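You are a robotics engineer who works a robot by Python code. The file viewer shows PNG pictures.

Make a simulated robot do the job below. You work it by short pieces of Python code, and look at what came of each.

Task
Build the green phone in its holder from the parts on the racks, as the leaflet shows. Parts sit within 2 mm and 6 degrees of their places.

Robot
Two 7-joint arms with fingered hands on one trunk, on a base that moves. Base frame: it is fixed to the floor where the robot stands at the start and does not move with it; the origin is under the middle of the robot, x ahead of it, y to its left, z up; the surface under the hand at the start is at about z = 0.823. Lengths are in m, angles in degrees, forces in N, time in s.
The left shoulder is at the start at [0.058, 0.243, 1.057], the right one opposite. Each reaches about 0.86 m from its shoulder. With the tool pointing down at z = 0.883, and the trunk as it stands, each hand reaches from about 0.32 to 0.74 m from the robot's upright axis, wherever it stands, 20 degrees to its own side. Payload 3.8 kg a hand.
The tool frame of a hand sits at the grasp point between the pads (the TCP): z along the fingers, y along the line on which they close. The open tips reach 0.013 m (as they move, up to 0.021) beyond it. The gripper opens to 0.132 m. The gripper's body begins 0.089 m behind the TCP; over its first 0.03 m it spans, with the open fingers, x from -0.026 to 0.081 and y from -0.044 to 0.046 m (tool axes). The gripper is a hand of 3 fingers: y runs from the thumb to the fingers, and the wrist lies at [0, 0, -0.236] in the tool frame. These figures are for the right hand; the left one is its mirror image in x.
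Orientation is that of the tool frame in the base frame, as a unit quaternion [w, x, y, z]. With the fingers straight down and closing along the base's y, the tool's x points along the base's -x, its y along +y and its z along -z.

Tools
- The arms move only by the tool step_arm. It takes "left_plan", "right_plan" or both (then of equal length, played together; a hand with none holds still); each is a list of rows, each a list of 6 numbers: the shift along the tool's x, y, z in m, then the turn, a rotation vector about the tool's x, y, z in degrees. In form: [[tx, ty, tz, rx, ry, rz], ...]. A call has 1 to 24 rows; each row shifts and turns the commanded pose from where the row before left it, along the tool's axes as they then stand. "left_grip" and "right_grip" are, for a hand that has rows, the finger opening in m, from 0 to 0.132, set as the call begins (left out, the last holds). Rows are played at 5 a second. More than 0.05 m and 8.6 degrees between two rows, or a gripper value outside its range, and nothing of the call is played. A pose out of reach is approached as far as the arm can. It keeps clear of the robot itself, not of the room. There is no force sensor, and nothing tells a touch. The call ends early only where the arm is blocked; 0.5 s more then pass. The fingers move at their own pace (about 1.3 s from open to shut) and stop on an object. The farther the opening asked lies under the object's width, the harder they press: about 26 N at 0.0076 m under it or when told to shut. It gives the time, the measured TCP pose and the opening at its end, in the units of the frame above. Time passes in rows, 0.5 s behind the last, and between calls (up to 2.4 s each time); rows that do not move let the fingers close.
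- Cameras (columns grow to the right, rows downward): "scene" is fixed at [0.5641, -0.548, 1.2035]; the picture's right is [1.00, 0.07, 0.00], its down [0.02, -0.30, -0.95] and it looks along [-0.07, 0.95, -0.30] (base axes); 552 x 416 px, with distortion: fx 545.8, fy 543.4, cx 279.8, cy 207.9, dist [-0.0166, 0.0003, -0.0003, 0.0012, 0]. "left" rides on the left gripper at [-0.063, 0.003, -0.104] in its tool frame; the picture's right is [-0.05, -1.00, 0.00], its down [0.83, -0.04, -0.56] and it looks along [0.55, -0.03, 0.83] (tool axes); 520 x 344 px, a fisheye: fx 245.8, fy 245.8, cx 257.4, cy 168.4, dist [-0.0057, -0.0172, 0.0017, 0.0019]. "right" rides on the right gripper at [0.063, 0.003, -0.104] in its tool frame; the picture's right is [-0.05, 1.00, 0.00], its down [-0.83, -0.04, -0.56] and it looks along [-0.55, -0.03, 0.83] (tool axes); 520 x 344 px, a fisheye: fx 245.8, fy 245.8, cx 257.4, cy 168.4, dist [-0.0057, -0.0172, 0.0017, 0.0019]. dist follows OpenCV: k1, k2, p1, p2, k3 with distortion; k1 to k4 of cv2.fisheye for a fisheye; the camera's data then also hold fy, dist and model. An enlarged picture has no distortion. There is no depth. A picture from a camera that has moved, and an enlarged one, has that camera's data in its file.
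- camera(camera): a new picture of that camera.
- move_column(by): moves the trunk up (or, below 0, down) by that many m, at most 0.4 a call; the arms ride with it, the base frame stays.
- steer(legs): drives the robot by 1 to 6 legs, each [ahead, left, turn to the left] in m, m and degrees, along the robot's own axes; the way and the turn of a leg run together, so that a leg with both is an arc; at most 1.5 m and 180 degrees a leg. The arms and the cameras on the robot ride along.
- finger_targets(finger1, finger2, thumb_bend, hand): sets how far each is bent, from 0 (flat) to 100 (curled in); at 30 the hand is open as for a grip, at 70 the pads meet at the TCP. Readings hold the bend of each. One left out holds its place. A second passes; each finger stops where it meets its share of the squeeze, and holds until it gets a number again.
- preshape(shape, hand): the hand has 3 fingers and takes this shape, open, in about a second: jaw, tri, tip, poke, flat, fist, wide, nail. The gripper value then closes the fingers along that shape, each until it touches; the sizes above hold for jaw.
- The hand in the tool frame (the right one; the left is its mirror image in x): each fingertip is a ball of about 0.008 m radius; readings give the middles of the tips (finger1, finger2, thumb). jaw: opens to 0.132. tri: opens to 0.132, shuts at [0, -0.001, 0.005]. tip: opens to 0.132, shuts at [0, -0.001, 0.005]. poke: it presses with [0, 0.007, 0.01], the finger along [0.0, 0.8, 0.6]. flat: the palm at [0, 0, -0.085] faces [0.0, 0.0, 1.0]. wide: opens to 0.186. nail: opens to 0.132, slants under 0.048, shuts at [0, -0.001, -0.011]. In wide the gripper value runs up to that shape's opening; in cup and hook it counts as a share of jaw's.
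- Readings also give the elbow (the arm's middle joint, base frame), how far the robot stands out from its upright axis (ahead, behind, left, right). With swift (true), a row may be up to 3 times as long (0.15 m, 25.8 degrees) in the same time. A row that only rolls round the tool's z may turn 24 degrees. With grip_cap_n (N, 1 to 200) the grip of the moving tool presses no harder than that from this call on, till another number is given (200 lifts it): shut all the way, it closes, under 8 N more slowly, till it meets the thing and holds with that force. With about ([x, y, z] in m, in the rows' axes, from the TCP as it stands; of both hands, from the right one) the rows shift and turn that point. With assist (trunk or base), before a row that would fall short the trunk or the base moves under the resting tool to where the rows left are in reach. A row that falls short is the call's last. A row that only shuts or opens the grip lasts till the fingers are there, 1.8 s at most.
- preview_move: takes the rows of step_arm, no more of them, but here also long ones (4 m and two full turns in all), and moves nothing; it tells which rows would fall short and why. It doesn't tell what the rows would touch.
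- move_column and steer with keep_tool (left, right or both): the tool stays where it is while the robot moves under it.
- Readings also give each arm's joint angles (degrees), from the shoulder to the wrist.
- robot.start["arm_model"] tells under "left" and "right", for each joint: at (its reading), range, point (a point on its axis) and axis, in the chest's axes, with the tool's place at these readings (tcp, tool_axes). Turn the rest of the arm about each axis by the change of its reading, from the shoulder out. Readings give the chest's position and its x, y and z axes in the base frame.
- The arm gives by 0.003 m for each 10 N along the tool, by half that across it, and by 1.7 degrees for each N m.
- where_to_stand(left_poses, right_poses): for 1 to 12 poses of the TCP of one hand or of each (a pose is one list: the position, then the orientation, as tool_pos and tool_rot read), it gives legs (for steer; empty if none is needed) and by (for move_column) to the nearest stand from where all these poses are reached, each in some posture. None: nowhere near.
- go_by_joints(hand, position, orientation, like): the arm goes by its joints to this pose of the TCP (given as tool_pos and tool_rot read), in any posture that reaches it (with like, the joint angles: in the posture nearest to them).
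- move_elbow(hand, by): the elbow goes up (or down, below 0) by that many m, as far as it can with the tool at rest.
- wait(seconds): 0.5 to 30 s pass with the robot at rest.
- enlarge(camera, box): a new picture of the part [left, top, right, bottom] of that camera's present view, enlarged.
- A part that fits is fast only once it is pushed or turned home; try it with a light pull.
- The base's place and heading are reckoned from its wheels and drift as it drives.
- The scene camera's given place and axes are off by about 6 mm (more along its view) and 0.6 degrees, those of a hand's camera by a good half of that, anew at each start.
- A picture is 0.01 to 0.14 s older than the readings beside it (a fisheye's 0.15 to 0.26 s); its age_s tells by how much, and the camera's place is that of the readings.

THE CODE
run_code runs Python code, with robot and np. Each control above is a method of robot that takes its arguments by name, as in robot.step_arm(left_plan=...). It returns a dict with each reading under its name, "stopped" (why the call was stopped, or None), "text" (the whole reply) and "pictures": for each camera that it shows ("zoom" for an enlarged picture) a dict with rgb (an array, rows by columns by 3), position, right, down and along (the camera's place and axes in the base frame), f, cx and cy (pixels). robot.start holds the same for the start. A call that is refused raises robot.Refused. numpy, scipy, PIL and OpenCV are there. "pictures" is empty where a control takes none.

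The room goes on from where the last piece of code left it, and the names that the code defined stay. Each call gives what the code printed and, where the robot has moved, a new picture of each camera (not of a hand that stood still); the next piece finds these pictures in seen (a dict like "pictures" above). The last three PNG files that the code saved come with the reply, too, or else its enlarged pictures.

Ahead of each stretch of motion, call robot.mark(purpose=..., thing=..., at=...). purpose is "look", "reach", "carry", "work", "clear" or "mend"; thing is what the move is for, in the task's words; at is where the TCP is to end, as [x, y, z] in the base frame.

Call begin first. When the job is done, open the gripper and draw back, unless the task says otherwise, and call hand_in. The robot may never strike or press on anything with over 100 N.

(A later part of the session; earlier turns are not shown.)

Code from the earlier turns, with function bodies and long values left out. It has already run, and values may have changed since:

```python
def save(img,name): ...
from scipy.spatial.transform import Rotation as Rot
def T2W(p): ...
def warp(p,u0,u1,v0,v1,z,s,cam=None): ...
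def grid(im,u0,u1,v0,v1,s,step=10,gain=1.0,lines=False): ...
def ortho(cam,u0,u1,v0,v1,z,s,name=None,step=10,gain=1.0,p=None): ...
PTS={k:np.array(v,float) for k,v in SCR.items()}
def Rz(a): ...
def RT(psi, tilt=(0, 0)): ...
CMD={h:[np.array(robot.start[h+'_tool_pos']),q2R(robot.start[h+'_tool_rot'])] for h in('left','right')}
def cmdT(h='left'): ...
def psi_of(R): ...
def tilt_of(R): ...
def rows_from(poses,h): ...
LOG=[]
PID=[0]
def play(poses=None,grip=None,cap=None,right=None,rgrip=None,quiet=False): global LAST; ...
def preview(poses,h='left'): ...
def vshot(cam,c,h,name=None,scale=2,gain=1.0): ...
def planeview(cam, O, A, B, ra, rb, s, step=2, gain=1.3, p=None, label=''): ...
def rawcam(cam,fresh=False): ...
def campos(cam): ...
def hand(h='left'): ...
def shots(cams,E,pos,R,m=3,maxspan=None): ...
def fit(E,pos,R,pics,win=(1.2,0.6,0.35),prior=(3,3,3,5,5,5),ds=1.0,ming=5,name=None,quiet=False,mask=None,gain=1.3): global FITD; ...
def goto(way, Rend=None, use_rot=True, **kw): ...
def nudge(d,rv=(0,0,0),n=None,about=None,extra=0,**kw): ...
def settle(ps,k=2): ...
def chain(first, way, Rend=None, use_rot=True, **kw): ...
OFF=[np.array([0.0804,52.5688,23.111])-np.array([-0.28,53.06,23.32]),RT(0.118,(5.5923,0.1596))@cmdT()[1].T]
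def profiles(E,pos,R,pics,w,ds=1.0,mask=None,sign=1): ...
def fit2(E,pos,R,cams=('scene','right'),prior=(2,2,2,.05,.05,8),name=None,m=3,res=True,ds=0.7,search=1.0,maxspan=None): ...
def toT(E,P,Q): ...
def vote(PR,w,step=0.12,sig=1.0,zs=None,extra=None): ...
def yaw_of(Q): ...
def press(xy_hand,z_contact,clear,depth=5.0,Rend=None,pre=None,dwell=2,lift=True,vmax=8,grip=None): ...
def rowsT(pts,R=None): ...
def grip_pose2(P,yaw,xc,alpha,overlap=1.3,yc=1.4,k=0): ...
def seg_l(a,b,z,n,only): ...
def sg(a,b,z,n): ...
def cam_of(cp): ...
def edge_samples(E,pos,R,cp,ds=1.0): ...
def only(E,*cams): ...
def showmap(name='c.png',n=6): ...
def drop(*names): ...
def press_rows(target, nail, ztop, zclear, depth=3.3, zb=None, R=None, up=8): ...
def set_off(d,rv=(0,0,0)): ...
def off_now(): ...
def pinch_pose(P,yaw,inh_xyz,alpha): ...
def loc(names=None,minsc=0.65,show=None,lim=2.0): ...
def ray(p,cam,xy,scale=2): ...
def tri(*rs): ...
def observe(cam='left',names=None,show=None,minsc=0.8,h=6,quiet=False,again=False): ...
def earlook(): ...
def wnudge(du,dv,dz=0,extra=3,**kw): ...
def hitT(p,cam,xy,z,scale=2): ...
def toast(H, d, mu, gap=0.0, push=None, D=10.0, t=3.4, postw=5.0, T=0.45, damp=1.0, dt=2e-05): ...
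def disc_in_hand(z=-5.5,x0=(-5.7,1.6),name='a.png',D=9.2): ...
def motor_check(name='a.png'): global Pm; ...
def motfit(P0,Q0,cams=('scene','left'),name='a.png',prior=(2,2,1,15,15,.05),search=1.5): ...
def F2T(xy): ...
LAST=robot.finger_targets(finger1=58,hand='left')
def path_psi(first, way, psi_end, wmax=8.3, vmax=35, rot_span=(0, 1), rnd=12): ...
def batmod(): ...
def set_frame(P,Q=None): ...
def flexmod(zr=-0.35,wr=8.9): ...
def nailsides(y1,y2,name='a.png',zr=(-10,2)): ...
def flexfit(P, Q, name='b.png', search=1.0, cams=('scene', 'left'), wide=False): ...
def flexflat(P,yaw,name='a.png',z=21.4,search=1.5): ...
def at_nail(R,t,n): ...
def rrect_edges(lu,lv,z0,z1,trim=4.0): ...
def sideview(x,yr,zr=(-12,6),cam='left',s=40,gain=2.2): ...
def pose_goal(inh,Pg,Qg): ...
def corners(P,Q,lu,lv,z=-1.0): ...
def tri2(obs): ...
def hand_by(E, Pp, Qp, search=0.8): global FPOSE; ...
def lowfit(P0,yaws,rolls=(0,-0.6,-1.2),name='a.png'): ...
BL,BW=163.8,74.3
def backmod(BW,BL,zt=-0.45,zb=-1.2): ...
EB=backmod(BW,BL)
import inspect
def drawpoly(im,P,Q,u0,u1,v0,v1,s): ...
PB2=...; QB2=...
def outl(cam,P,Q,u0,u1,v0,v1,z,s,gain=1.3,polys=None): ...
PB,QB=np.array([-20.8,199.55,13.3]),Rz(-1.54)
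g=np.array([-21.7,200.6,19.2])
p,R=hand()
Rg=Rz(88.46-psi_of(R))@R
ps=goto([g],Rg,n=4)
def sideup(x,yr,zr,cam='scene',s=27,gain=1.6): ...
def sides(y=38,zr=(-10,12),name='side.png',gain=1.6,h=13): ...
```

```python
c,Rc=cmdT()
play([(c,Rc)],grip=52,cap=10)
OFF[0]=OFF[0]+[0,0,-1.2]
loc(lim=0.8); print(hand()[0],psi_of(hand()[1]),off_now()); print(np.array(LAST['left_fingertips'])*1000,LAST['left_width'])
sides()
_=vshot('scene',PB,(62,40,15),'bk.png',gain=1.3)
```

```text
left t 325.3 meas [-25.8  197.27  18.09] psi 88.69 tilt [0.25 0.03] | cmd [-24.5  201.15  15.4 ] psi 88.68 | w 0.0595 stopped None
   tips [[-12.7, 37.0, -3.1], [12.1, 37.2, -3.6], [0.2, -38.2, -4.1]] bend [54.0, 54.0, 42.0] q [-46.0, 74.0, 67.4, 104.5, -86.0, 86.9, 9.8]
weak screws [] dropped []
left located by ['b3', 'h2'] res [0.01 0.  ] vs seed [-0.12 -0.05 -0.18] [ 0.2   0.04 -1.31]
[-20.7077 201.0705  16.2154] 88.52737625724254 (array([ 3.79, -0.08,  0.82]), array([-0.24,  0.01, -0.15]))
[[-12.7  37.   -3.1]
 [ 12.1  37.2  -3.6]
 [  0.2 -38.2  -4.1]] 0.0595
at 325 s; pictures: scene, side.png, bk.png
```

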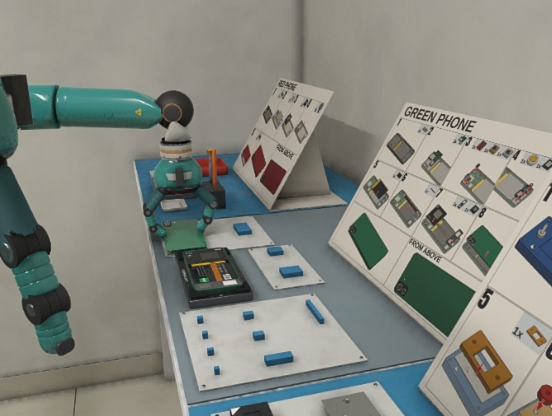

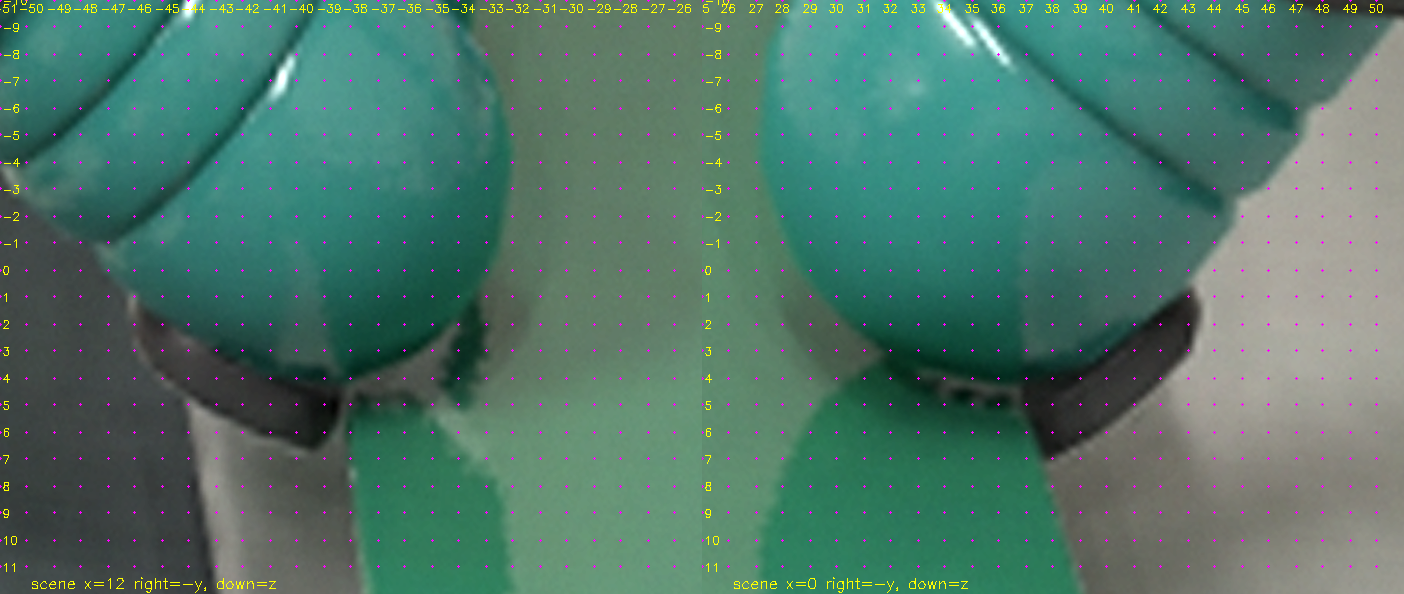

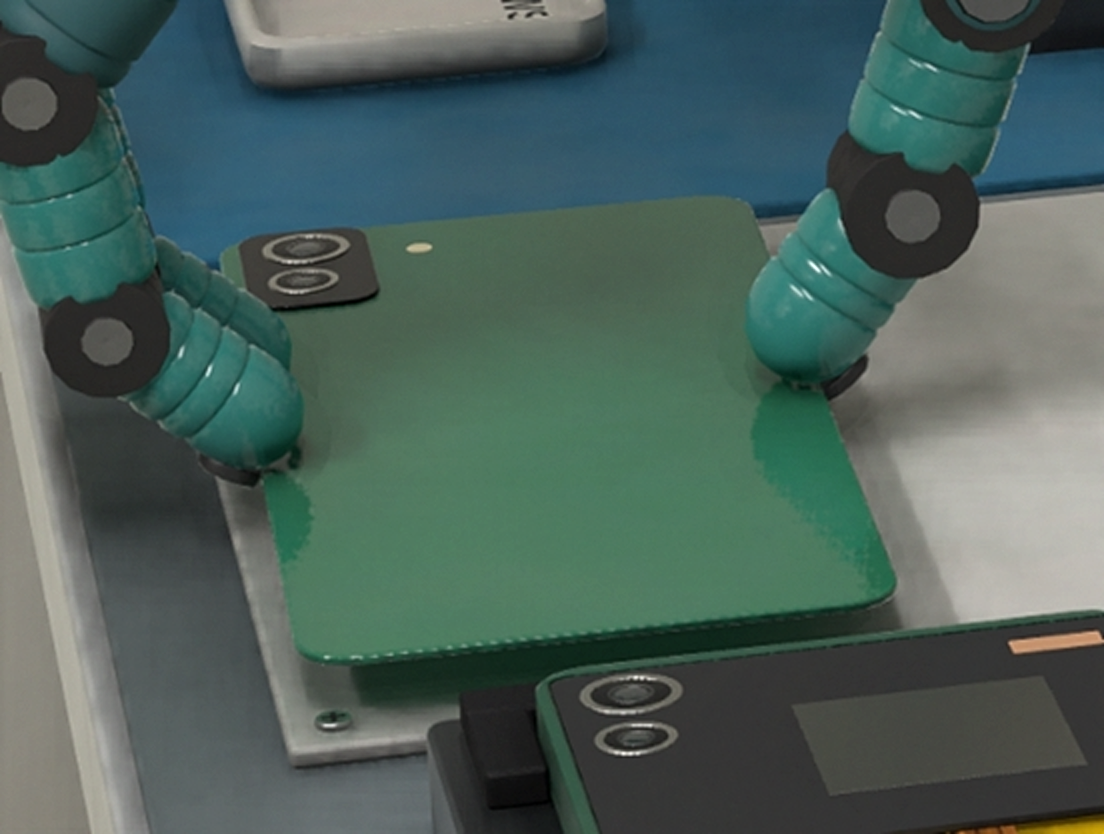

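```python
robot.mark(purpose='carry',thing='green back cover',at=T2W(np.array([-1.0,0.8,28.0])).tolist())
c,Rc=cmdT()
ps=[(c+[0,0,z],Rc) for z in (3,6,10,15)]
play(settle(ps,2))
OFF[0]=np.array([2.2,-0.5,-3.0])
loc(lim=0.8); print(hand()[0],psi_of(hand()[1]),off_now()); print(np.array(LAST['left_fingertips'])*1000,LAST['left_width'])
sides()
_=vshot('scene',PB+[0,0,10],(62,70,15),'bk.png',gain=1.3)
```

```text
left t 327.0 meas [-26.83 198.52  28.29] psi 88.85 tilt [0.19 0.13] | cmd [-24.5  201.15  30.4 ] psi 88.68 | w 0.0534 stopped None
   tips [[-12.2, 31.7, -6.0], [11.9, 31.7, -6.1], [0.4, -32.0, -8.4]] bend [58.0, 58.0, 43.0] q [-46.3, 74.0, 69.5, 104.3, -85.4, 88.8, 9.8]
weak screws [] dropped []
left located by ['b3', 'h2'] res [0. 0.] vs seed [ 0.03 -0.05  0.18] [ 0.71 -0.6   0.15]
[-21.5092 201.0373  26.9739] 88.70278679410217 (array([ 2.99, -0.11, -3.43]), array([-0.27,  0.06,  0.02]))
[[-12.2  31.7  -6. ]
 [ 11.9  31.7  -6.1]
 [  0.4 -32.   -8.4]] 0.0534
at 327 s; pictures: scene, left, side.png, bk.png
```

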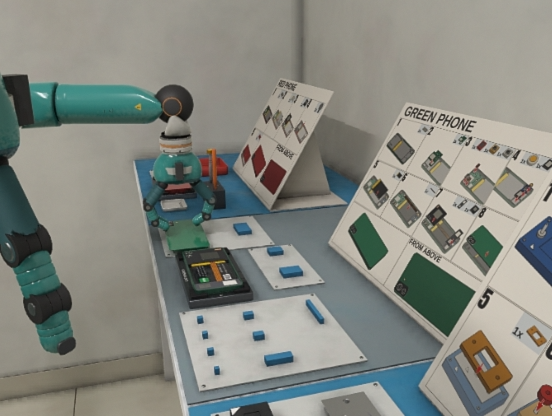

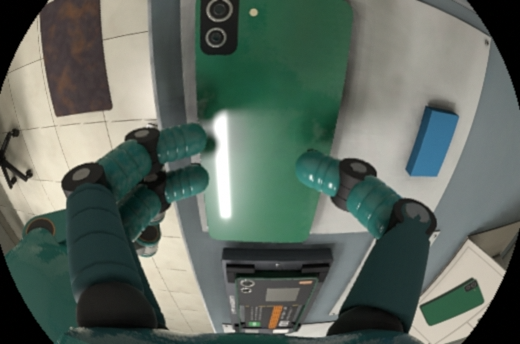

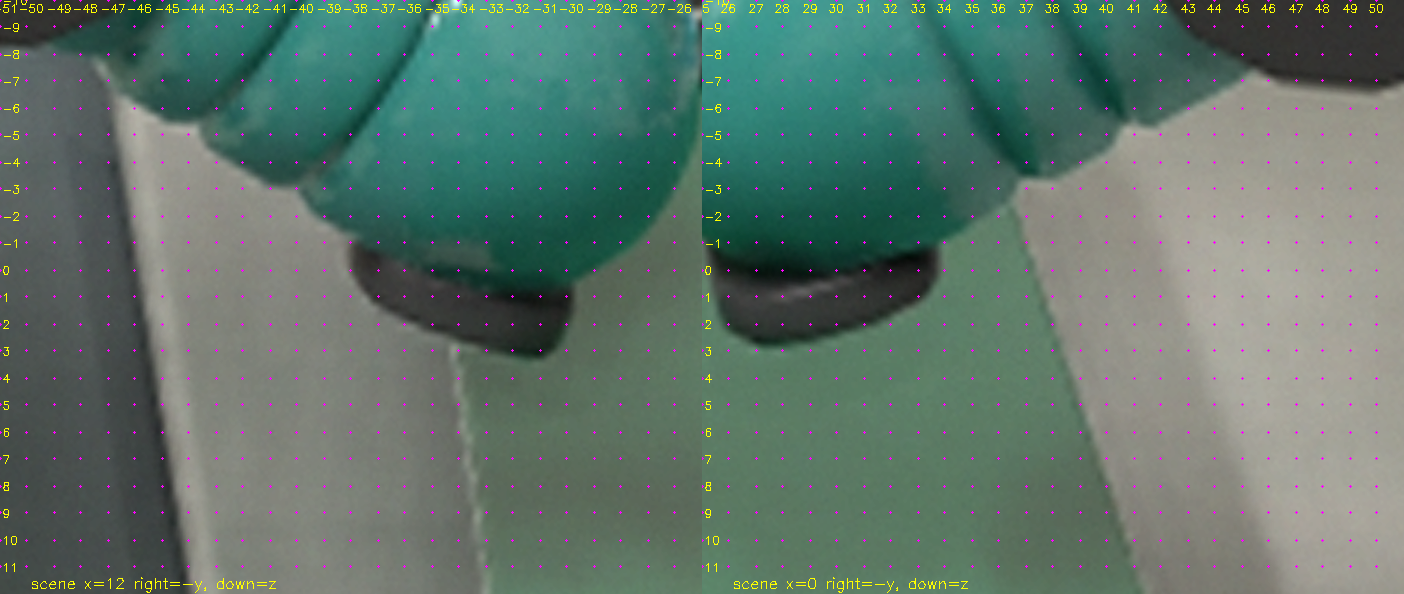

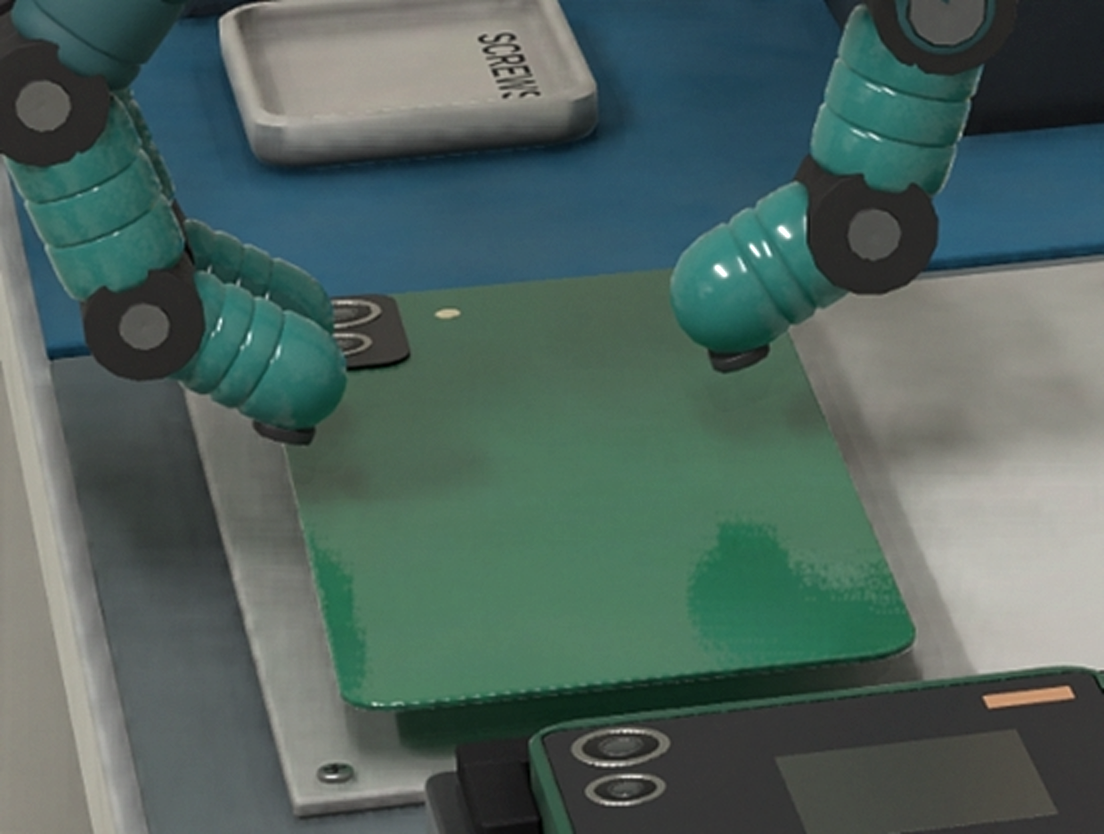

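```python
def findcover(P0,yaws,cams=('scene','left'),search=3.0):
    out=[]
    P0=np.array(P0,float); pics=shots(cams,EB,P0,Rz(np.mean(yaws)),m=6,maxspan=60)
    for y in yaws:
        t,sc=vote(profiles(EB,P0,Rz(y),pics,search,1.5),search); out.append((sc,y,t))
    out.sort(key=lambda a:-a[0]); print([(round(a[0],2),a[1],a[2].round(1)) for a in out[:4]])
    return fit2(EB,P0+out[0][2],Rz(out[0][1]),cams=cams,maxspan=60,search=0,prior=(2,2,.3,.002,.002,8))
PB2,QB2,_=findcover((-16.5,199.6,13.4),[-3,-2.5,-2,-1.5,-1,-0.5,0])
p,im=ortho('left',-80,30,105,295,12.9,5,'top.png',10,1.2)
p,im=ortho('scene',-95,-40,105,295,2.9,6,'plate.png',5,1.2)
p,im=ortho('scene',-70,70,-100,100,14,5,'holder.png',10,1.6)
print({k:v.round(1) for k,v in PTS.items()})
```

```text
[(np.float64(0.38), -1, array([-0.1,  0.2, -0.1])), (np.float64(0.26), -1.5, array([0.1, 0.7, 0.1])), (np.float64(0.22), -0.5, array([-0.1,  0.8,  0.1])), (np.float64(0.2), -2, array([ 0.7,  0.4, -0.1]))]
fit [-16.55 199.82  13.29] yaw -1.03 tilt [ 0. -0.] [('scene', 33, 19), ('scene', 53, 7), ('scene', 48, 40), ('scene', 107, 106), ('scene', 81, 80), ('scene', 85, 78), ('left', 69, 50), ('left', 51, 35), ('left', 72, 64), ('left', 105, 100), ('left', 61, 55), ('left', 102, 92)]
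{'s1': array([ -58.8, -108.1,    4. ]), 's2': array([ -58.5, -286.2,    4. ]), 's3': array([ 137.5, -285.8,    4. ]), 's4': array([ 137.2, -107.8,    4. ]), 'm1': array([ 93.1, -63.9,   4. ]), 'm2': array([167.1, -63.7,   4. ]), 'm3': array([166.8,  99.3,   4. ]), 'm4': array([92.8, 99.1,  4. ]), 'b1': array([-57.2, 120.9,   4. ]), 'b2': array([136.8, 121.2,   4. ]), 'b3': array([136.5, 289.3,   4. ]), 'b4': array([-57.6, 289.1,   4. ]), 'h1': array([  0.2, -88. ,  15.2]), 'h2': array([-0.2, 88. , 15.2])}
at 327 s; pictures: top.png, plate.png, holder.png
```

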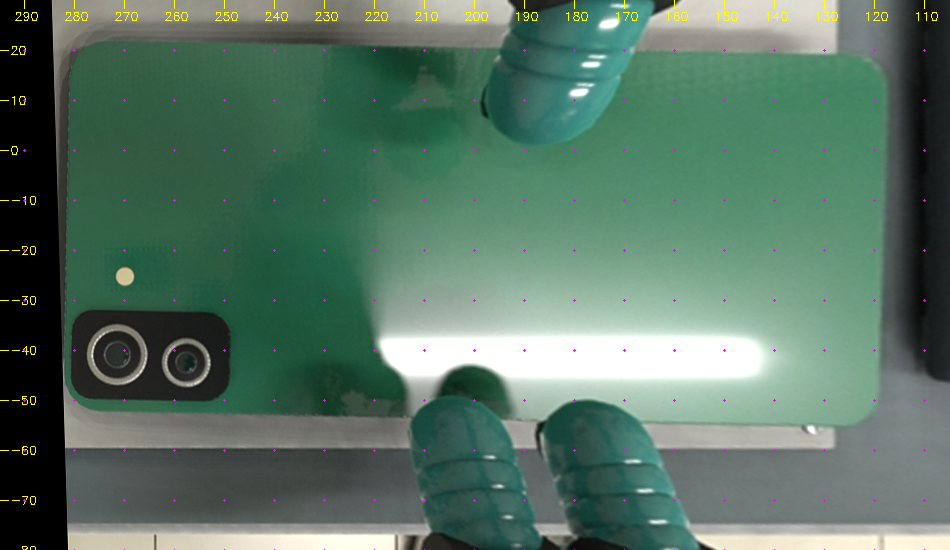

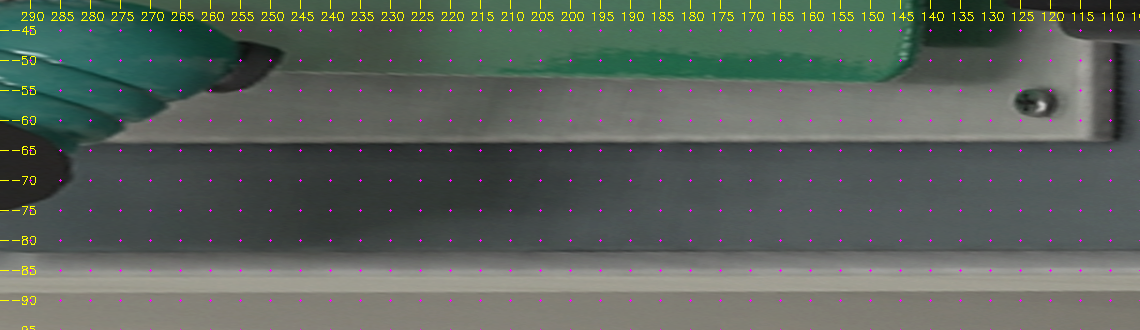

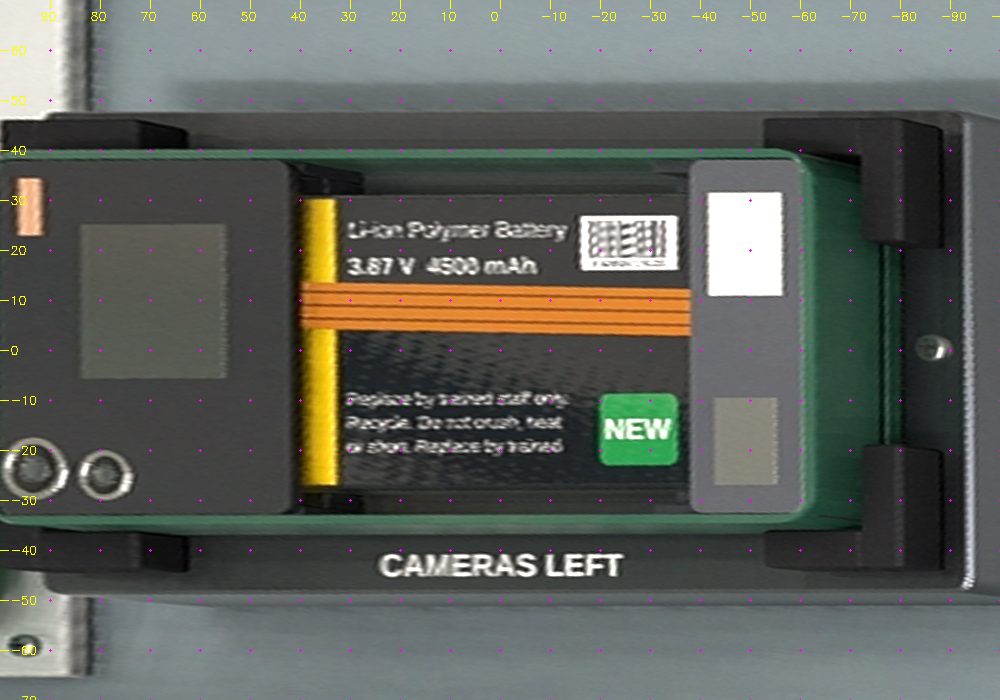

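```python
PB,QB=PB2.copy(),QB2.copy()
def Rlean(psi,a): 
    R=RT(psi,0) if True else None
    return R@Rot.from_rotvec(np.radians([-a,0,0])).as_matrix()
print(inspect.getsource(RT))
Rg=Rlean(88.97,4.8); print(Rg.round(3))
edge=PB+QB@[BW/2,1.0,0]; edge[2]=12.35
NT=np.array([0,-26.0,-3.5])
g=at_nail(Rg,edge+[1.7,0,0],NT); print(g)
robot.mark(purpose='mend',thing='green back cover',at=T2W(g).tolist())
ps=goto([g+[0,0,16.5]],Rg,n=3)
ps2=chain(ps,[g],Rg,n=3)
print(preview(ps2))
```

```text
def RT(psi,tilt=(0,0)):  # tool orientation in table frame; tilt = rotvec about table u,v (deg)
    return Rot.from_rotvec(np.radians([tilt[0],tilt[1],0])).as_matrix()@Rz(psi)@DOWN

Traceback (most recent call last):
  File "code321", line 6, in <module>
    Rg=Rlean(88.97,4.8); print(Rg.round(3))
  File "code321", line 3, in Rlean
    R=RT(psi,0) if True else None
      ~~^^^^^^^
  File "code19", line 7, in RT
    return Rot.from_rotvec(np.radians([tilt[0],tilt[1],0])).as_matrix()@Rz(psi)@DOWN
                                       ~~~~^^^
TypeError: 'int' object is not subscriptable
at 327 s; pictures: none, as the robot has not moved
```

```python
def Rlean(psi,a): return RT(psi)@Rot.from_rotvec(np.radians([-a,0,0])).as_matrix()
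Rg=Rlean(88.97,4.8); print(Rg.round(3))
edge=PB+QB@[BW/2,1.0,0]; edge[2]=12.35
NT=np.array([0,-26.0,-3.5])
g=at_nail(Rg,edge+[1.7,0,0],NT); print(g)
ps=goto([g+[0,0,16.5]],Rg,n=3)
ps2=chain(ps,[g],Rg,n=3)
print(preview(ps2))
gp=at_nail(Rg,[36.7,0.5,23.8],NT)
ps3=chain(ps2,[g+[0,0,24],gp+[0,0,12],gp],Rlean(90,4.8))
print(len(ps3),preview(ps3))
print(LAST['left_joint angles'],[j['range'] for j in robot.start['arm_model']['left']['joints']] if 'joints' in robot.start['arm_model']['left'] else robot.start['arm_model']['left'].keys())
```

```text
[[-0.018 -0.996 -0.084]
 [-1.     0.018  0.002]
 [ 0.     0.084 -0.996]]
[ -3.8903 200.6217  11.0379]
every row is in reach
left fingertips at the last pose, as now bent (base frame): [[0.281, 0.436, 0.844], [0.289, 0.413, 0.844], [0.345, 0.446, 0.841]]
15 every row is in reach
left fingertips at the last pose, as now bent (base frame): [[0.364, 0.254, 0.857], [0.373, 0.231, 0.857], [0.428, 0.265, 0.853]]
[-46.3, 74.0, 69.5, 104.3, -85.4, 88.8, 9.8] dict_keys(['at', 'range', 'point', 'axis', 'slides', 'tcp', 'tool_axes'])
at 327 s; pictures: scene
```

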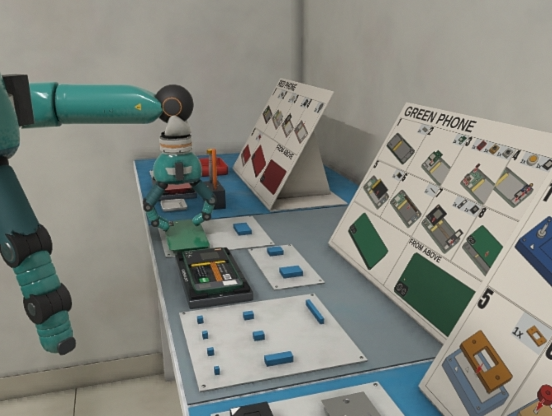

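```python
robot.mark(purpose='mend',thing='green back cover',at=T2W(g).tolist())
play(settle(ps,1),grip=47,cap=6)
import inspect
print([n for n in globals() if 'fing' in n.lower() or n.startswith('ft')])
def fingers(**kw):
    global LAST
    LAST=robot.finger_targets(hand='left',**kw); PID[0]+=1
    LOG.append((PID[0],{h:[x.copy() for x in CMD[h]] for h in CMD},{k:v for k,v in LAST.items() if k not in('pictures',)}))
    print(np.array(LAST['left_fingertips'])*1000,LAST['left_bend'],LAST['left_width'],LAST['stopped'])
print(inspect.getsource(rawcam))
fingers(finger1=40,finger2=40)
loc(lim=0.8); print(hand()[0],psi_of(hand()[1]),tilt_of(hand()[1]),off_now())
def sides2(zr=(-14,16),name='side.png',gain=1.6,yf=55,yt=-29):
    save(np.hstack([sideup(12,(yf-14,yf+14),zr,gain=gain,s=25),sideup(0,(yt-14,yt+14),zr,gain=gain,s=25)]),name)
sides2()
_=vshot('scene',PB+[0,0,10],(62,50,15),'bk.png',gain=1.3)
```

```text
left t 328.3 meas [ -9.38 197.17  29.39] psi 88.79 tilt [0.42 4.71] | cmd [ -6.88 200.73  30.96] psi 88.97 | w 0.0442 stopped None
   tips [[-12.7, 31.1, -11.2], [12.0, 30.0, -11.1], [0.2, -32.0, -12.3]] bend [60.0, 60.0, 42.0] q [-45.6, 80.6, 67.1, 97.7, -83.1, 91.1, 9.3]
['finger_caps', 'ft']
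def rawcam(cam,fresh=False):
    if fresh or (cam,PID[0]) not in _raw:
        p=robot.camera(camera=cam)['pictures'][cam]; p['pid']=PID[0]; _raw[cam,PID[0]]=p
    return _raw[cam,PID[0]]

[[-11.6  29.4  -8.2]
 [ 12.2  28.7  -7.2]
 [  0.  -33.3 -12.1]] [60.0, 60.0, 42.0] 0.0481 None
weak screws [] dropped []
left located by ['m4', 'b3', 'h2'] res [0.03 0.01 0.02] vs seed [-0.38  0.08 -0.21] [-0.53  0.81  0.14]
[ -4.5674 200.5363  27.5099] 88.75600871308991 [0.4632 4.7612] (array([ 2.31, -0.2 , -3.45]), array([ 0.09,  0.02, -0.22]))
at 330 s; pictures: scene, left, side.png, bk.png
```

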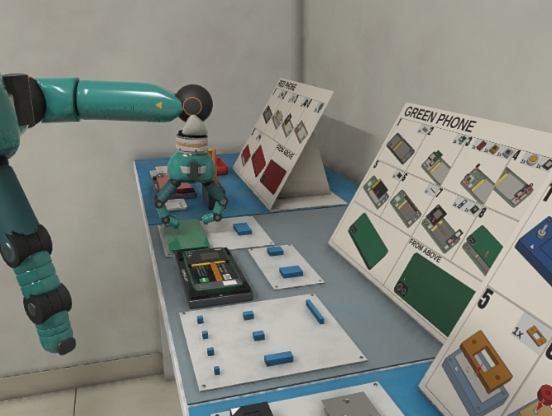

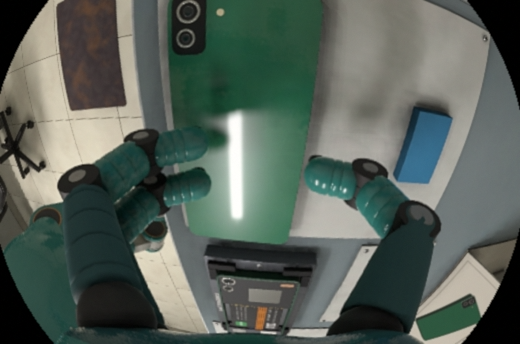

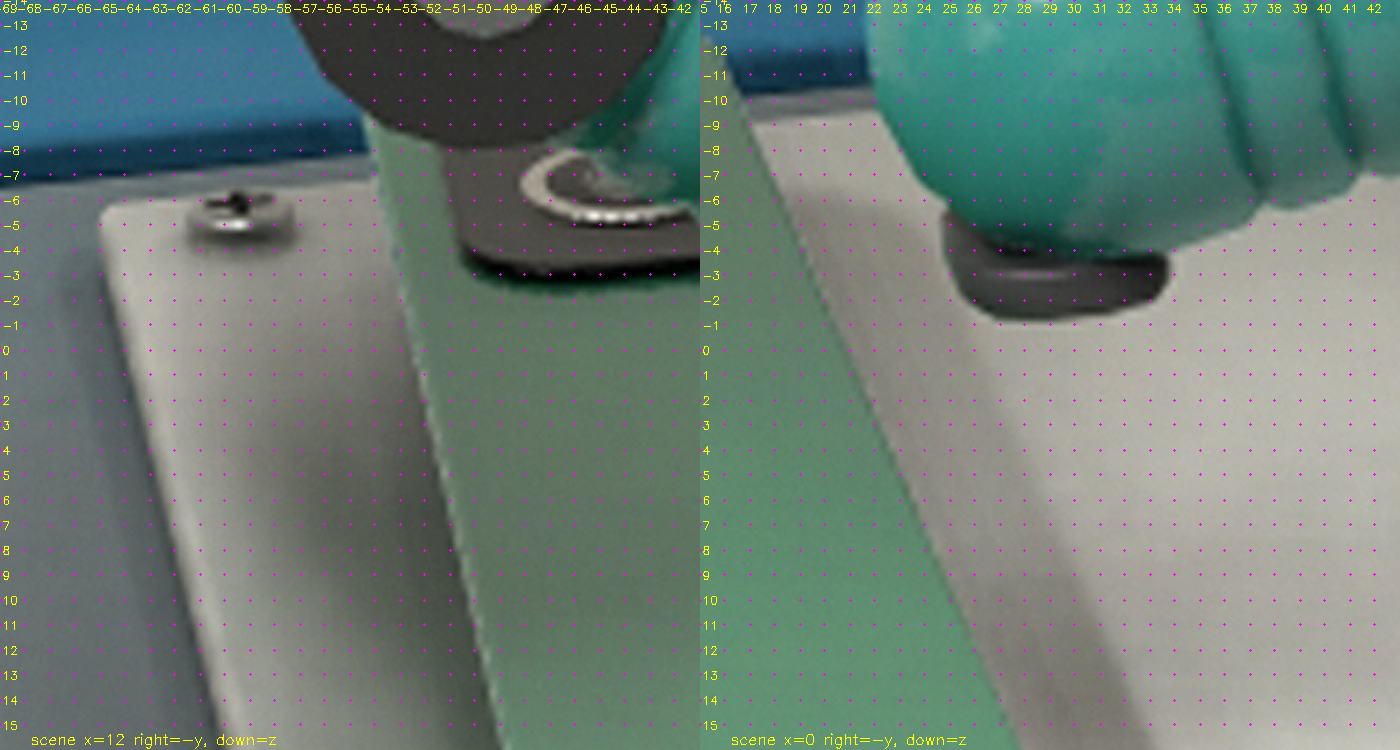

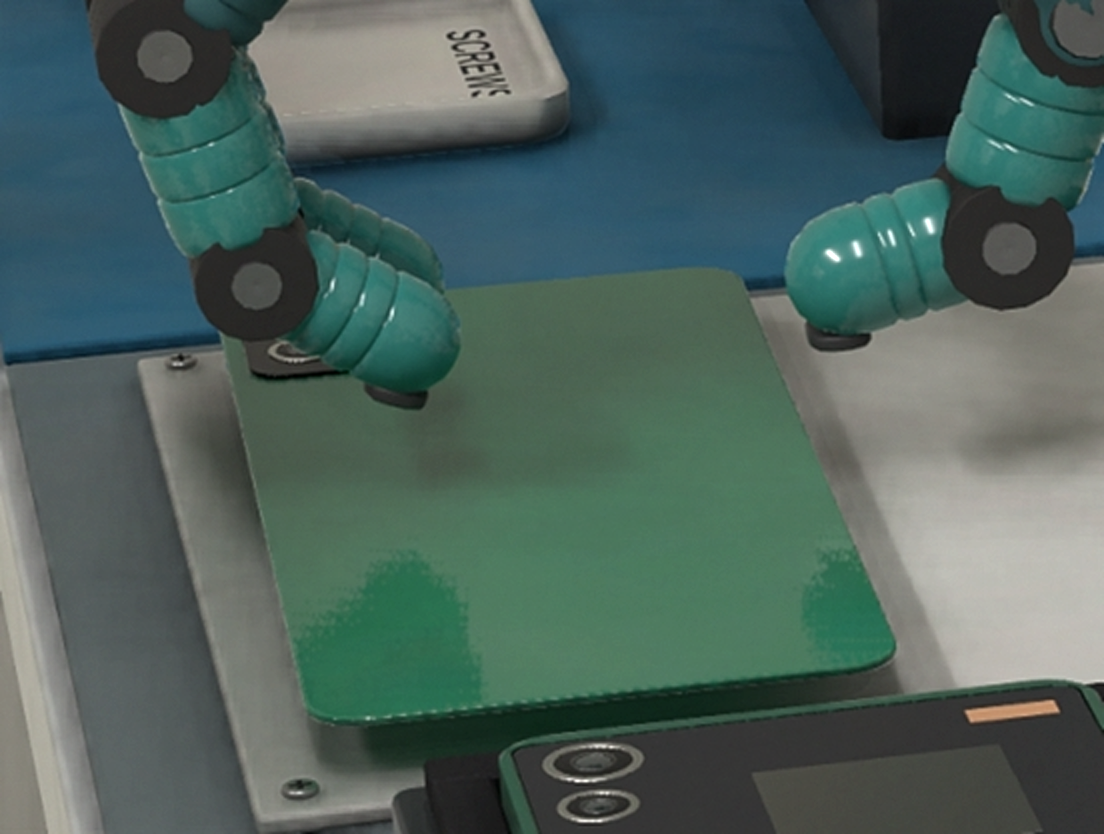

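```python
print(LAST['text'])
for pid,c,r in LOG:
    if 69<=pid<=78: print(pid,r['t'],r['left_shape'],r['left_bend'],r['left_width'],(np.array(r['left_fingertips'])*1000).round(1).tolist(),r['text'][:100])
r=robot.camera(camera='scene'); print(r.get('left_bend'),r.get('left_fingertips'),r.get('t'))
```

```text
t: 329.6
left_tool_pos: [0.3139, 0.4353, 0.8519]
left_tool_rot: [0.032, 0.816, -0.577, -0.026]
left_width: 0.0481
left_shape: fingers
left_bend: [60.0, 60.0, 42.0]
left_fingertips: [[-0.0116, 0.0294, -0.0082], [0.0122, 0.0287, -0.0072], [0.0, -0.0333, -0.0121]]
left_joint angles: [-45.6, 80.6, 67.1, 97.8, -83.1, 91.1, 9.3]
left_elbow: [0.0432, 0.3602, 1.1019]
right_tool_pos: [0.357, -0.2625, 1.0534]
right_tool_rot: [0.001, -0.492, 0.871, 0.001]
right_width: 0.1317
right_shape: jaw
right_bend: [30.0, 30.0, 30.0]
right_fingertips: [[0.0121, 0.0744, 0.0054], [-0.0119, 0.0743, 0.0057], [-0.001, -0.0754, 0.0042]]
right_joint angles: [135.0, 55.8, -54.1, 125.2, 127.5, -101.7, -40.9]
right_elbow: [0.4242, -0.546, 1.2105]
trunk travel left (down, up): [-0.363, 0.119]
robot x, y, heading: [0.062, -0.1979, 0.1]
stands out: [0.436, 0.28, 0.719, 0.416]
chest position: [0.1075, -0.1968, 1.0621]
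chest axes: [[0.8835, 0.0015, -0.4684], [-0.0017, 1.0, 0.0], [0.4684, 0.0008, 0.8835]]
69 114.6 nail [66.0, 65.0, 50.0] 0.03 [[-12.0, 22.3, -11.0], [12.0, 22.7, -9.9], [-0.3, -24.4, -11.9]] t: 114.6
left_tool_pos: [0.3826, 0.3212, 0.8698]
left_tool_rot: [0.0, -0.182, 0.983, -0.002]
left_wi
70 116.3 nail [53.0, 53.0, 42.0] 0.0595 [[-12.6, 37.3, -3.4], [12.4, 37.4, -3.2], [-1.0, -39.5, -3.4]] t: 116.3
left_tool_pos: [0.3761, 0.3611, 0.8662]
left_tool_rot: [-0.001, -0.177, 0.984, -0.003]
left
71 117.1 nail [53.0, 53.0, 42.0] 0.0595 [[-12.6, 37.3, -3.4], [12.4, 37.4, -3.2], [-1.0, -39.5, -3.4]] t: 117.1
left_tool_pos: [0.3783, 0.3558, 0.8738]
left_tool_rot: [0.0, -0.179, 0.984, -0.004]
left_wi
73 119.7 fingers [53.0, 53.0, 55.0] 0.0577 [[-12.6, 37.3, -3.4], [12.4, 37.4, -3.2], [-0.7, -33.2, 3.8]] t: 119.7
left_tool_pos: [0.3796, 0.3499, 0.8594]
left_tool_rot: [0.001, -0.178, 0.984, -0.004]
left_
74 121.2 fingers [53.0, 53.0, 56.0] 0.0512 [[-12.6, 37.3, -3.4], [12.4, 37.4, -3.2], [-0.8, -27.2, 2.7]] t: 121.2
left_tool_pos: [0.3815, 0.3511, 0.8559]
left_tool_rot: [0.001, -0.178, 0.984, -0.005]
left_
75 122.7 fingers [53.0, 53.0, 56.0] 0.0544 [[-12.6, 37.3, -3.4], [12.4, 37.4, -3.2], [0.0, -29.6, 2.5]] t: 122.7
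left_tool_pos: [0.3819, 0.3483, 0.855]
left_tool_rot: [0.002, -0.178, 0.984, -0.004]
left_w
76 124.2 fingers [53.0, 53.0, 55.0] 0.058 [[-12.6, 37.3, -3.4], [12.4, 37.4, -3.2], [0.9, -34.7, 4.1]] t: 124.2
left_tool_pos: [0.381, 0.3491, 0.8726]
left_tool_rot: [0.0, -0.178, 0.984, -0.003]
left_wid
77 127.9 nail [72.0, 73.0, 57.0] 0.0084 [[-12.5, 12.1, -11.1], [12.1, 12.7, -10.9], [-0.3, -13.6, -11.7]] t: 127.9
left_tool_pos: [0.4452, -0.0169, 0.8391]
left_tool_rot: [-0.004, -0.45, 0.893, -0.005]
left
78 129.2 nail [72.0, 73.0, 57.0] 0.0084 [[-12.5, 12.1, -11.1], [12.1, 12.7, -10.9], [-0.3, -13.6, -11.7]] t: 129.2
left_tool_pos: [0.4455, -0.0173, 0.8329]
left_tool_rot: [-0.004, -0.45, 0.893, -0.005]
left
None None None
at 330 s; pictures: none, as the robot has not moved
```

```python
p,R=hand()
ps=goto([g+[0,0,16.5]],Rg,n=1)
play(ps,cap=200)
fingers(finger1=40,finger2=40)
loc(lim=0.8); print(hand()[0],psi_of(hand()[1]),tilt_of(hand()[1]),off_now())
sides2()
_=vshot('scene',PB+[0,0,10],(62,50,15),'bk.png',gain=1.3)
```

```text
left t 330.3 meas [ -8.62 197.2   29.09] psi 88.61 tilt [-0.09  4.64] | cmd [ -6.2  200.82  30.99] psi 89.18 | w 0.0577 stopped None
   tips [[-12.0, 38.5, -1.5], [12.6, 38.5, -1.1], [-0.3, -31.8, -11.9]] bend [53.0, 53.0, 42.0] q [-45.4, 80.8, 66.9, 97.2, -82.6, 91.2, 8.9]
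[[-11.   57.    4.4]
 [ 12.5  57.    4.9]
 [  0.4 -32.8 -11.7]] [40.0, 40.0, 42.0] 0.0775 None
weak screws [] dropped []
left located by ['m4', 'b3', 'h2'] res [0.02 0.01 0.01] vs seed [ 0.   0.1 -0.1] [0.25 0.66 0.47]
[ -3.8248 199.806   27.512 ] 88.83319818167536 [0.0843 4.8302] (array([ 2.38, -1.01, -3.48]), array([ 0.07,  0.06, -0.36]))
at 332 s; pictures: scene, left, side.png, bk.png
```

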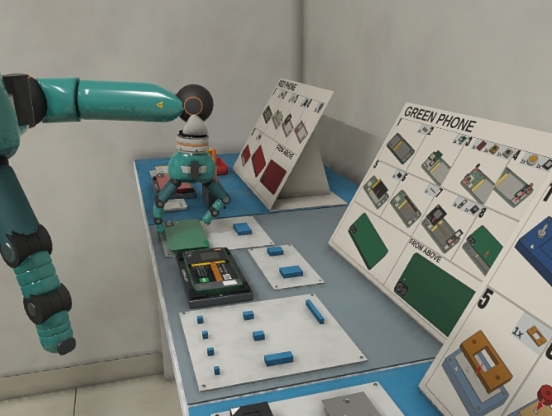

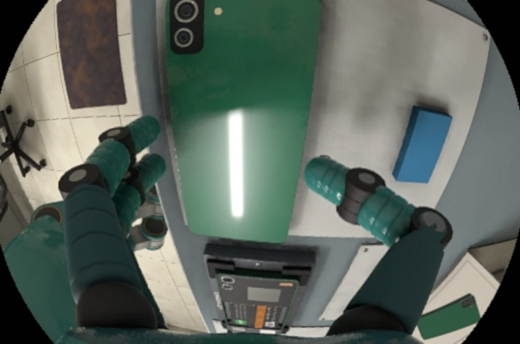

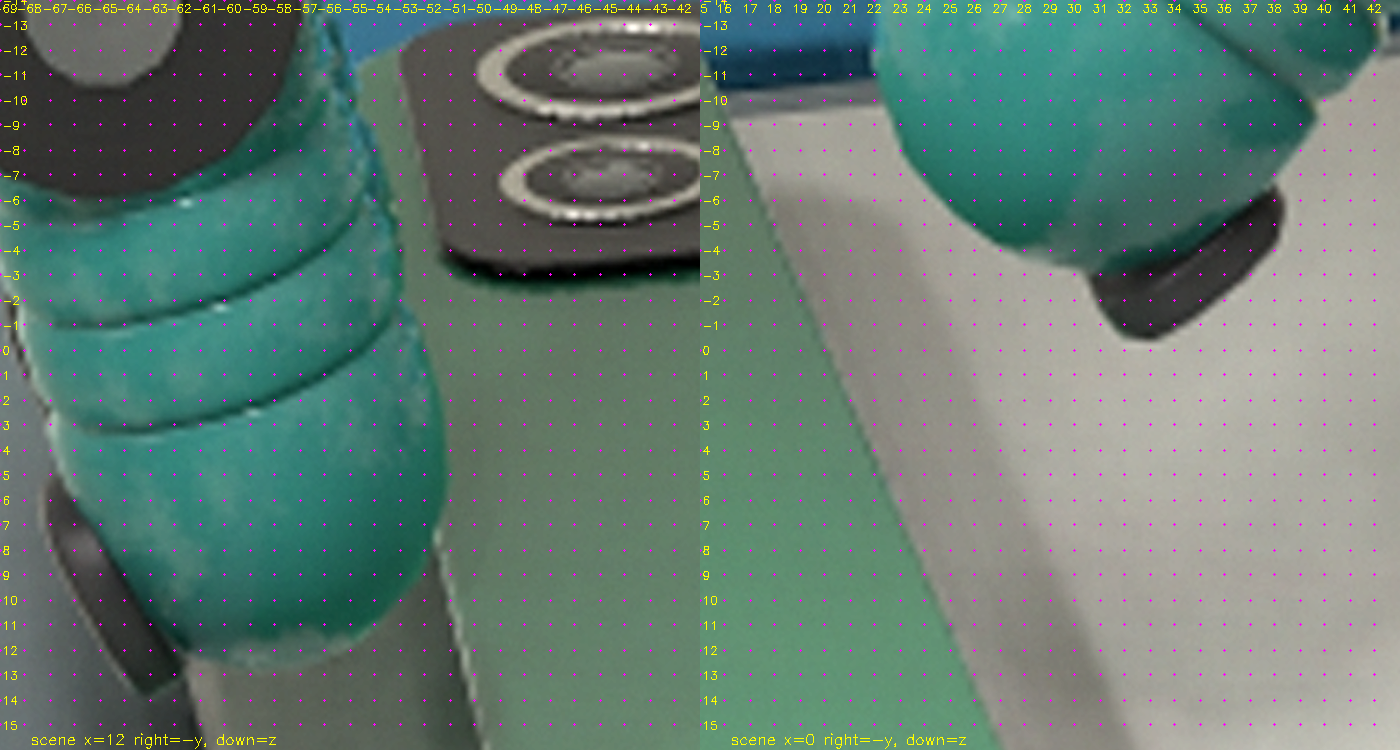

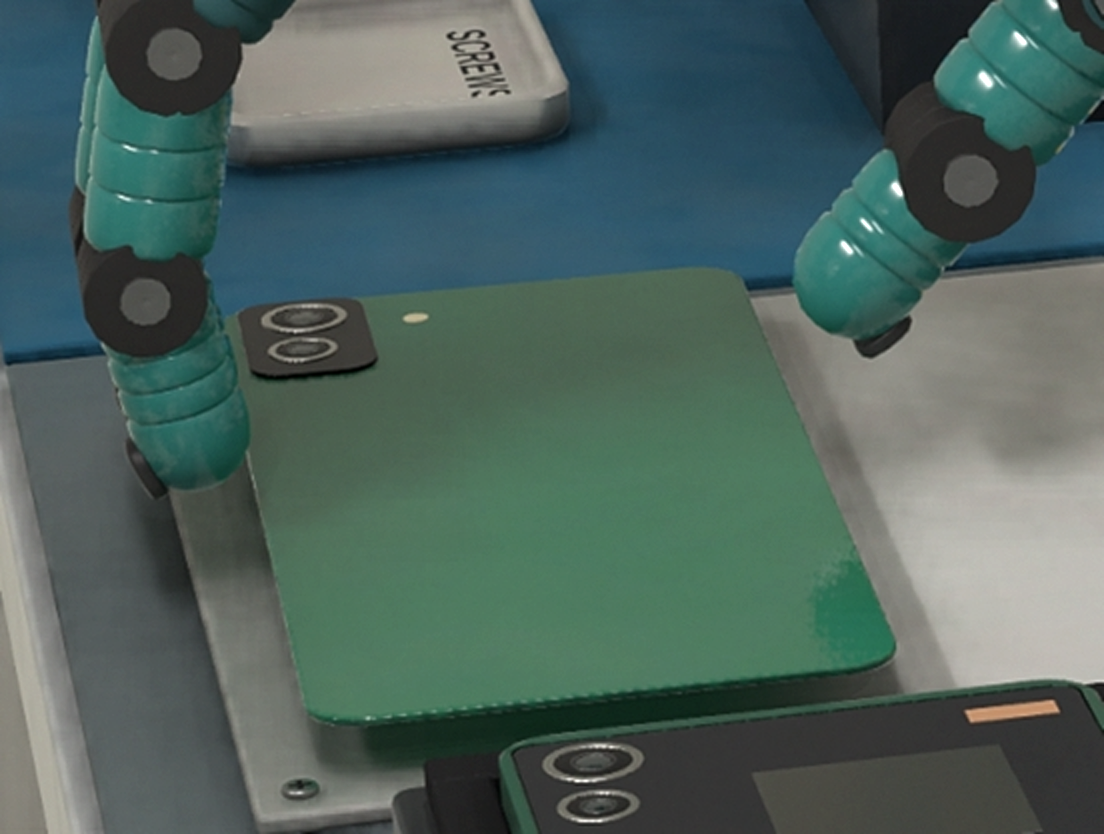

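```python
for pid,c,r in LOG[-6:]:
    print(pid,r.get("left joints allow a turn about the tool's z of"))
print(robot.start['arm_model']['left']['range'])
def longprev(poses):
    rows,_=rows_from(poses,'left'); return robot.preview_move(left_plan=rows)['text']
p,R=hand()
for psi in (-90,270):
    seq=[]
    for t in np.linspace(0,1,9)[1:]:
        seq.append((p+[0,0,20*min(1,4*t)]-OFF[0],RT(89+(psi-89)*t)))
    seq+= [(np.array([-16,200,19.])-OFF[0],RT(psi)),(np.array([-16,200,45.])-OFF[0],RT(psi)),(np.array([0,0,45.])-OFF[0],RT(psi)),(np.array([0,0,28.])-OFF[0],RT(psi))]
    print(psi,longprev(seq))
# fingertip outlines seen square-on from the scene camera
q,R=hand()
def square(c,h=13,s=26,gain=1.7,cam='scene'):
    c=np.array(c,float); d=c-campos(cam); d/=np.linalg.norm(d); A=np.cross(d,[0,0,1.]); A/=np.linalg.norm(A); B=np.cross(d,A)
    return planeview(cam,c,A,B,(-h,h),(-h,h),s,step=1,gain=gain)
ft=np.array(LAST['left_fingertips'])*1000
save(np.hstack([square(q+R@(ft[1]+[0,1.4,0])),square(q+R@(ft[2]+[0,1.4,0]))]),'sq.png')
```

```text
187 [180.0, -160.0]
188 [180.0, -160.0]
189 [180.0, -160.0]
190 None
191 [180.0, -160.0]
192 None
[[-66.0, 170.0], [-23.0, 147.0], [-147.0, 147.0], [2.0, 144.0], [-164.0, 164.0], [-115.0, 115.0], [-172.0, 172.0]]
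-90 every row is in reach
left fingertips at the last pose, as now bent (base frame): [[0.446, 0.259, 0.848], [0.438, 0.281, 0.848], [0.358, 0.238, 0.866]]
270 left hand would fall short: row 8, 9, 10, 11, 12 (row 8: joint 1, 7 at its end (1 is at the shoulder); short by 0.001 m and 16.0 degrees; another posture of the arm reaches the last pose; with assist the robot looks for a place from which the rows are in reach)
left fingertips at the last pose, as now bent (base frame): [[0.446, 0.259, 0.848], [0.438, 0.281, 0.848], [0.358, 0.238, 0.866]]
at 332 s; pictures: scene, sq.png
```

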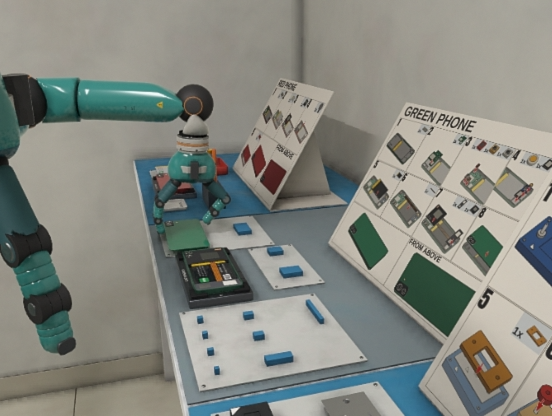

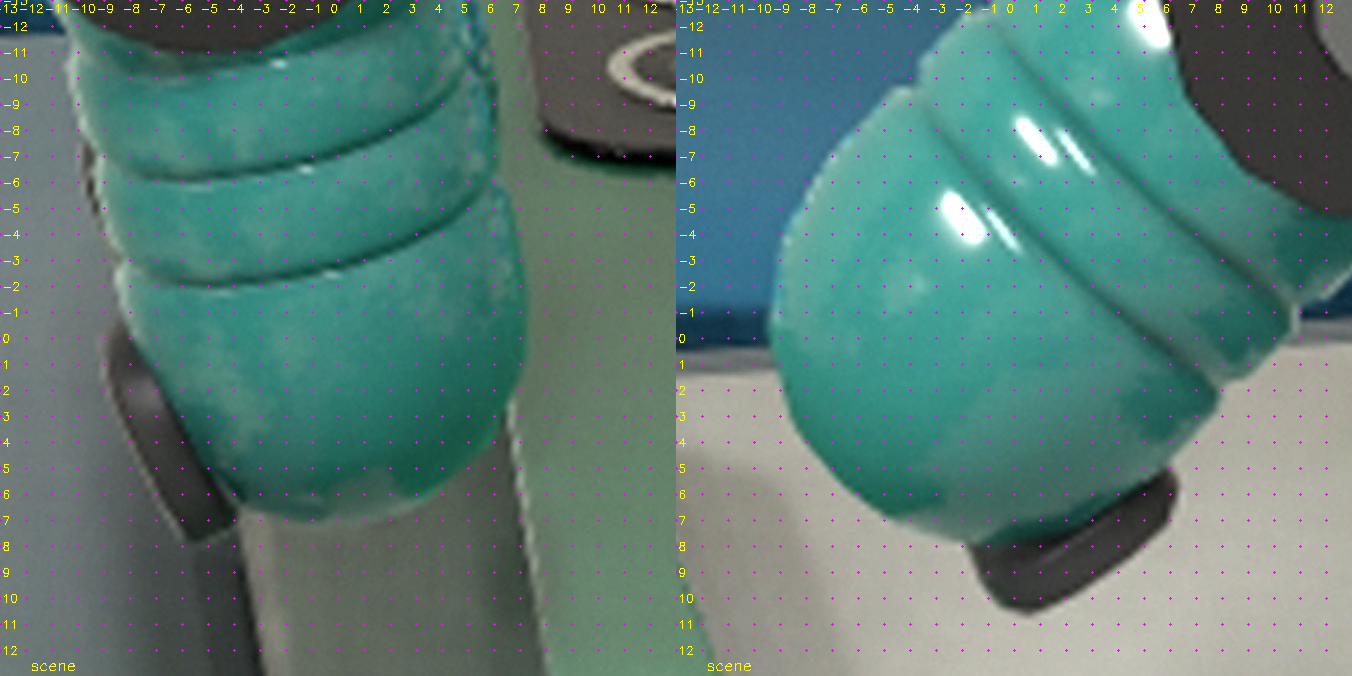

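```python
g=np.array([-19.9,200.9,16.3]); Rg=RT(88.97)
robot.mark(purpose='mend',thing='green back cover',at=T2W(g).tolist())
set_off((2.9,-0.5,-3.1),(-0.15,0.08,-0.25))
ps=goto([g+[0,0,11.5]],Rg,n=3)
ps=chain(ps,[g],Rg,n=3)
play(settle(ps,3),grip=87)
loc(lim=0.8); print(hand()[0],psi_of(hand()[1]),tilt_of(hand()[1]),off_now()); print(LAST['left_shape'])
def tipsq(name='sq.png',h=14,s=25,gain=1.7):
    q,R=hand(); ft=np.array(LAST['left_fingertips'])*1000
    ims=[]
    for k in (1,2):
        c=q+R@(ft[k]+[0,1.4,0])
        ims.append(planeview('scene',[0,c[1],0],(1,0,0),(0,0,-1),(c[0]-h,c[0]+h),(-c[2]-h+2,-c[2]+h),s,step=1,gain=gain,label='v=%.1f right=u down=-z'%c[1]))
    H=min(i.shape[0] for i in ims); save(np.hstack([i[:H] for i in ims]),name)
tipsq()
_=vshot('scene',PB,(62,40,15),'bk.png',gain=1.3)
```

```text
left t 333.4 meas [-25.13 197.34  18.99] psi 89.10 tilt [-0.1   0.35] | cmd [-22.8 201.4  19.4] psi 89.22 | w 0.086 stopped None
   tips [[-11.4, 51.8, 4.9], [12.7, 51.6, 5.2], [0.3, -52.3, 4.0]] bend [43.0, 44.0, 44.0] q [-45.5, 74.3, 67.2, 103.9, -85.8, 87.6, 10.1]
weak screws [] dropped []
left located by ['b3', 'h2'] res [0.01 0.01] vs seed [0.16 0.02 0.39] [-0.29 -0.12  0.03]
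[-20.2562 200.6843  16.3849] 89.28163519474599 [-0.167   0.2224] (array([ 2.54, -0.72, -3.02]), array([-0.32,  0.3 ,  0.06]))
nail
at 333 s; pictures: scene, left, sq.png, bk.png
```

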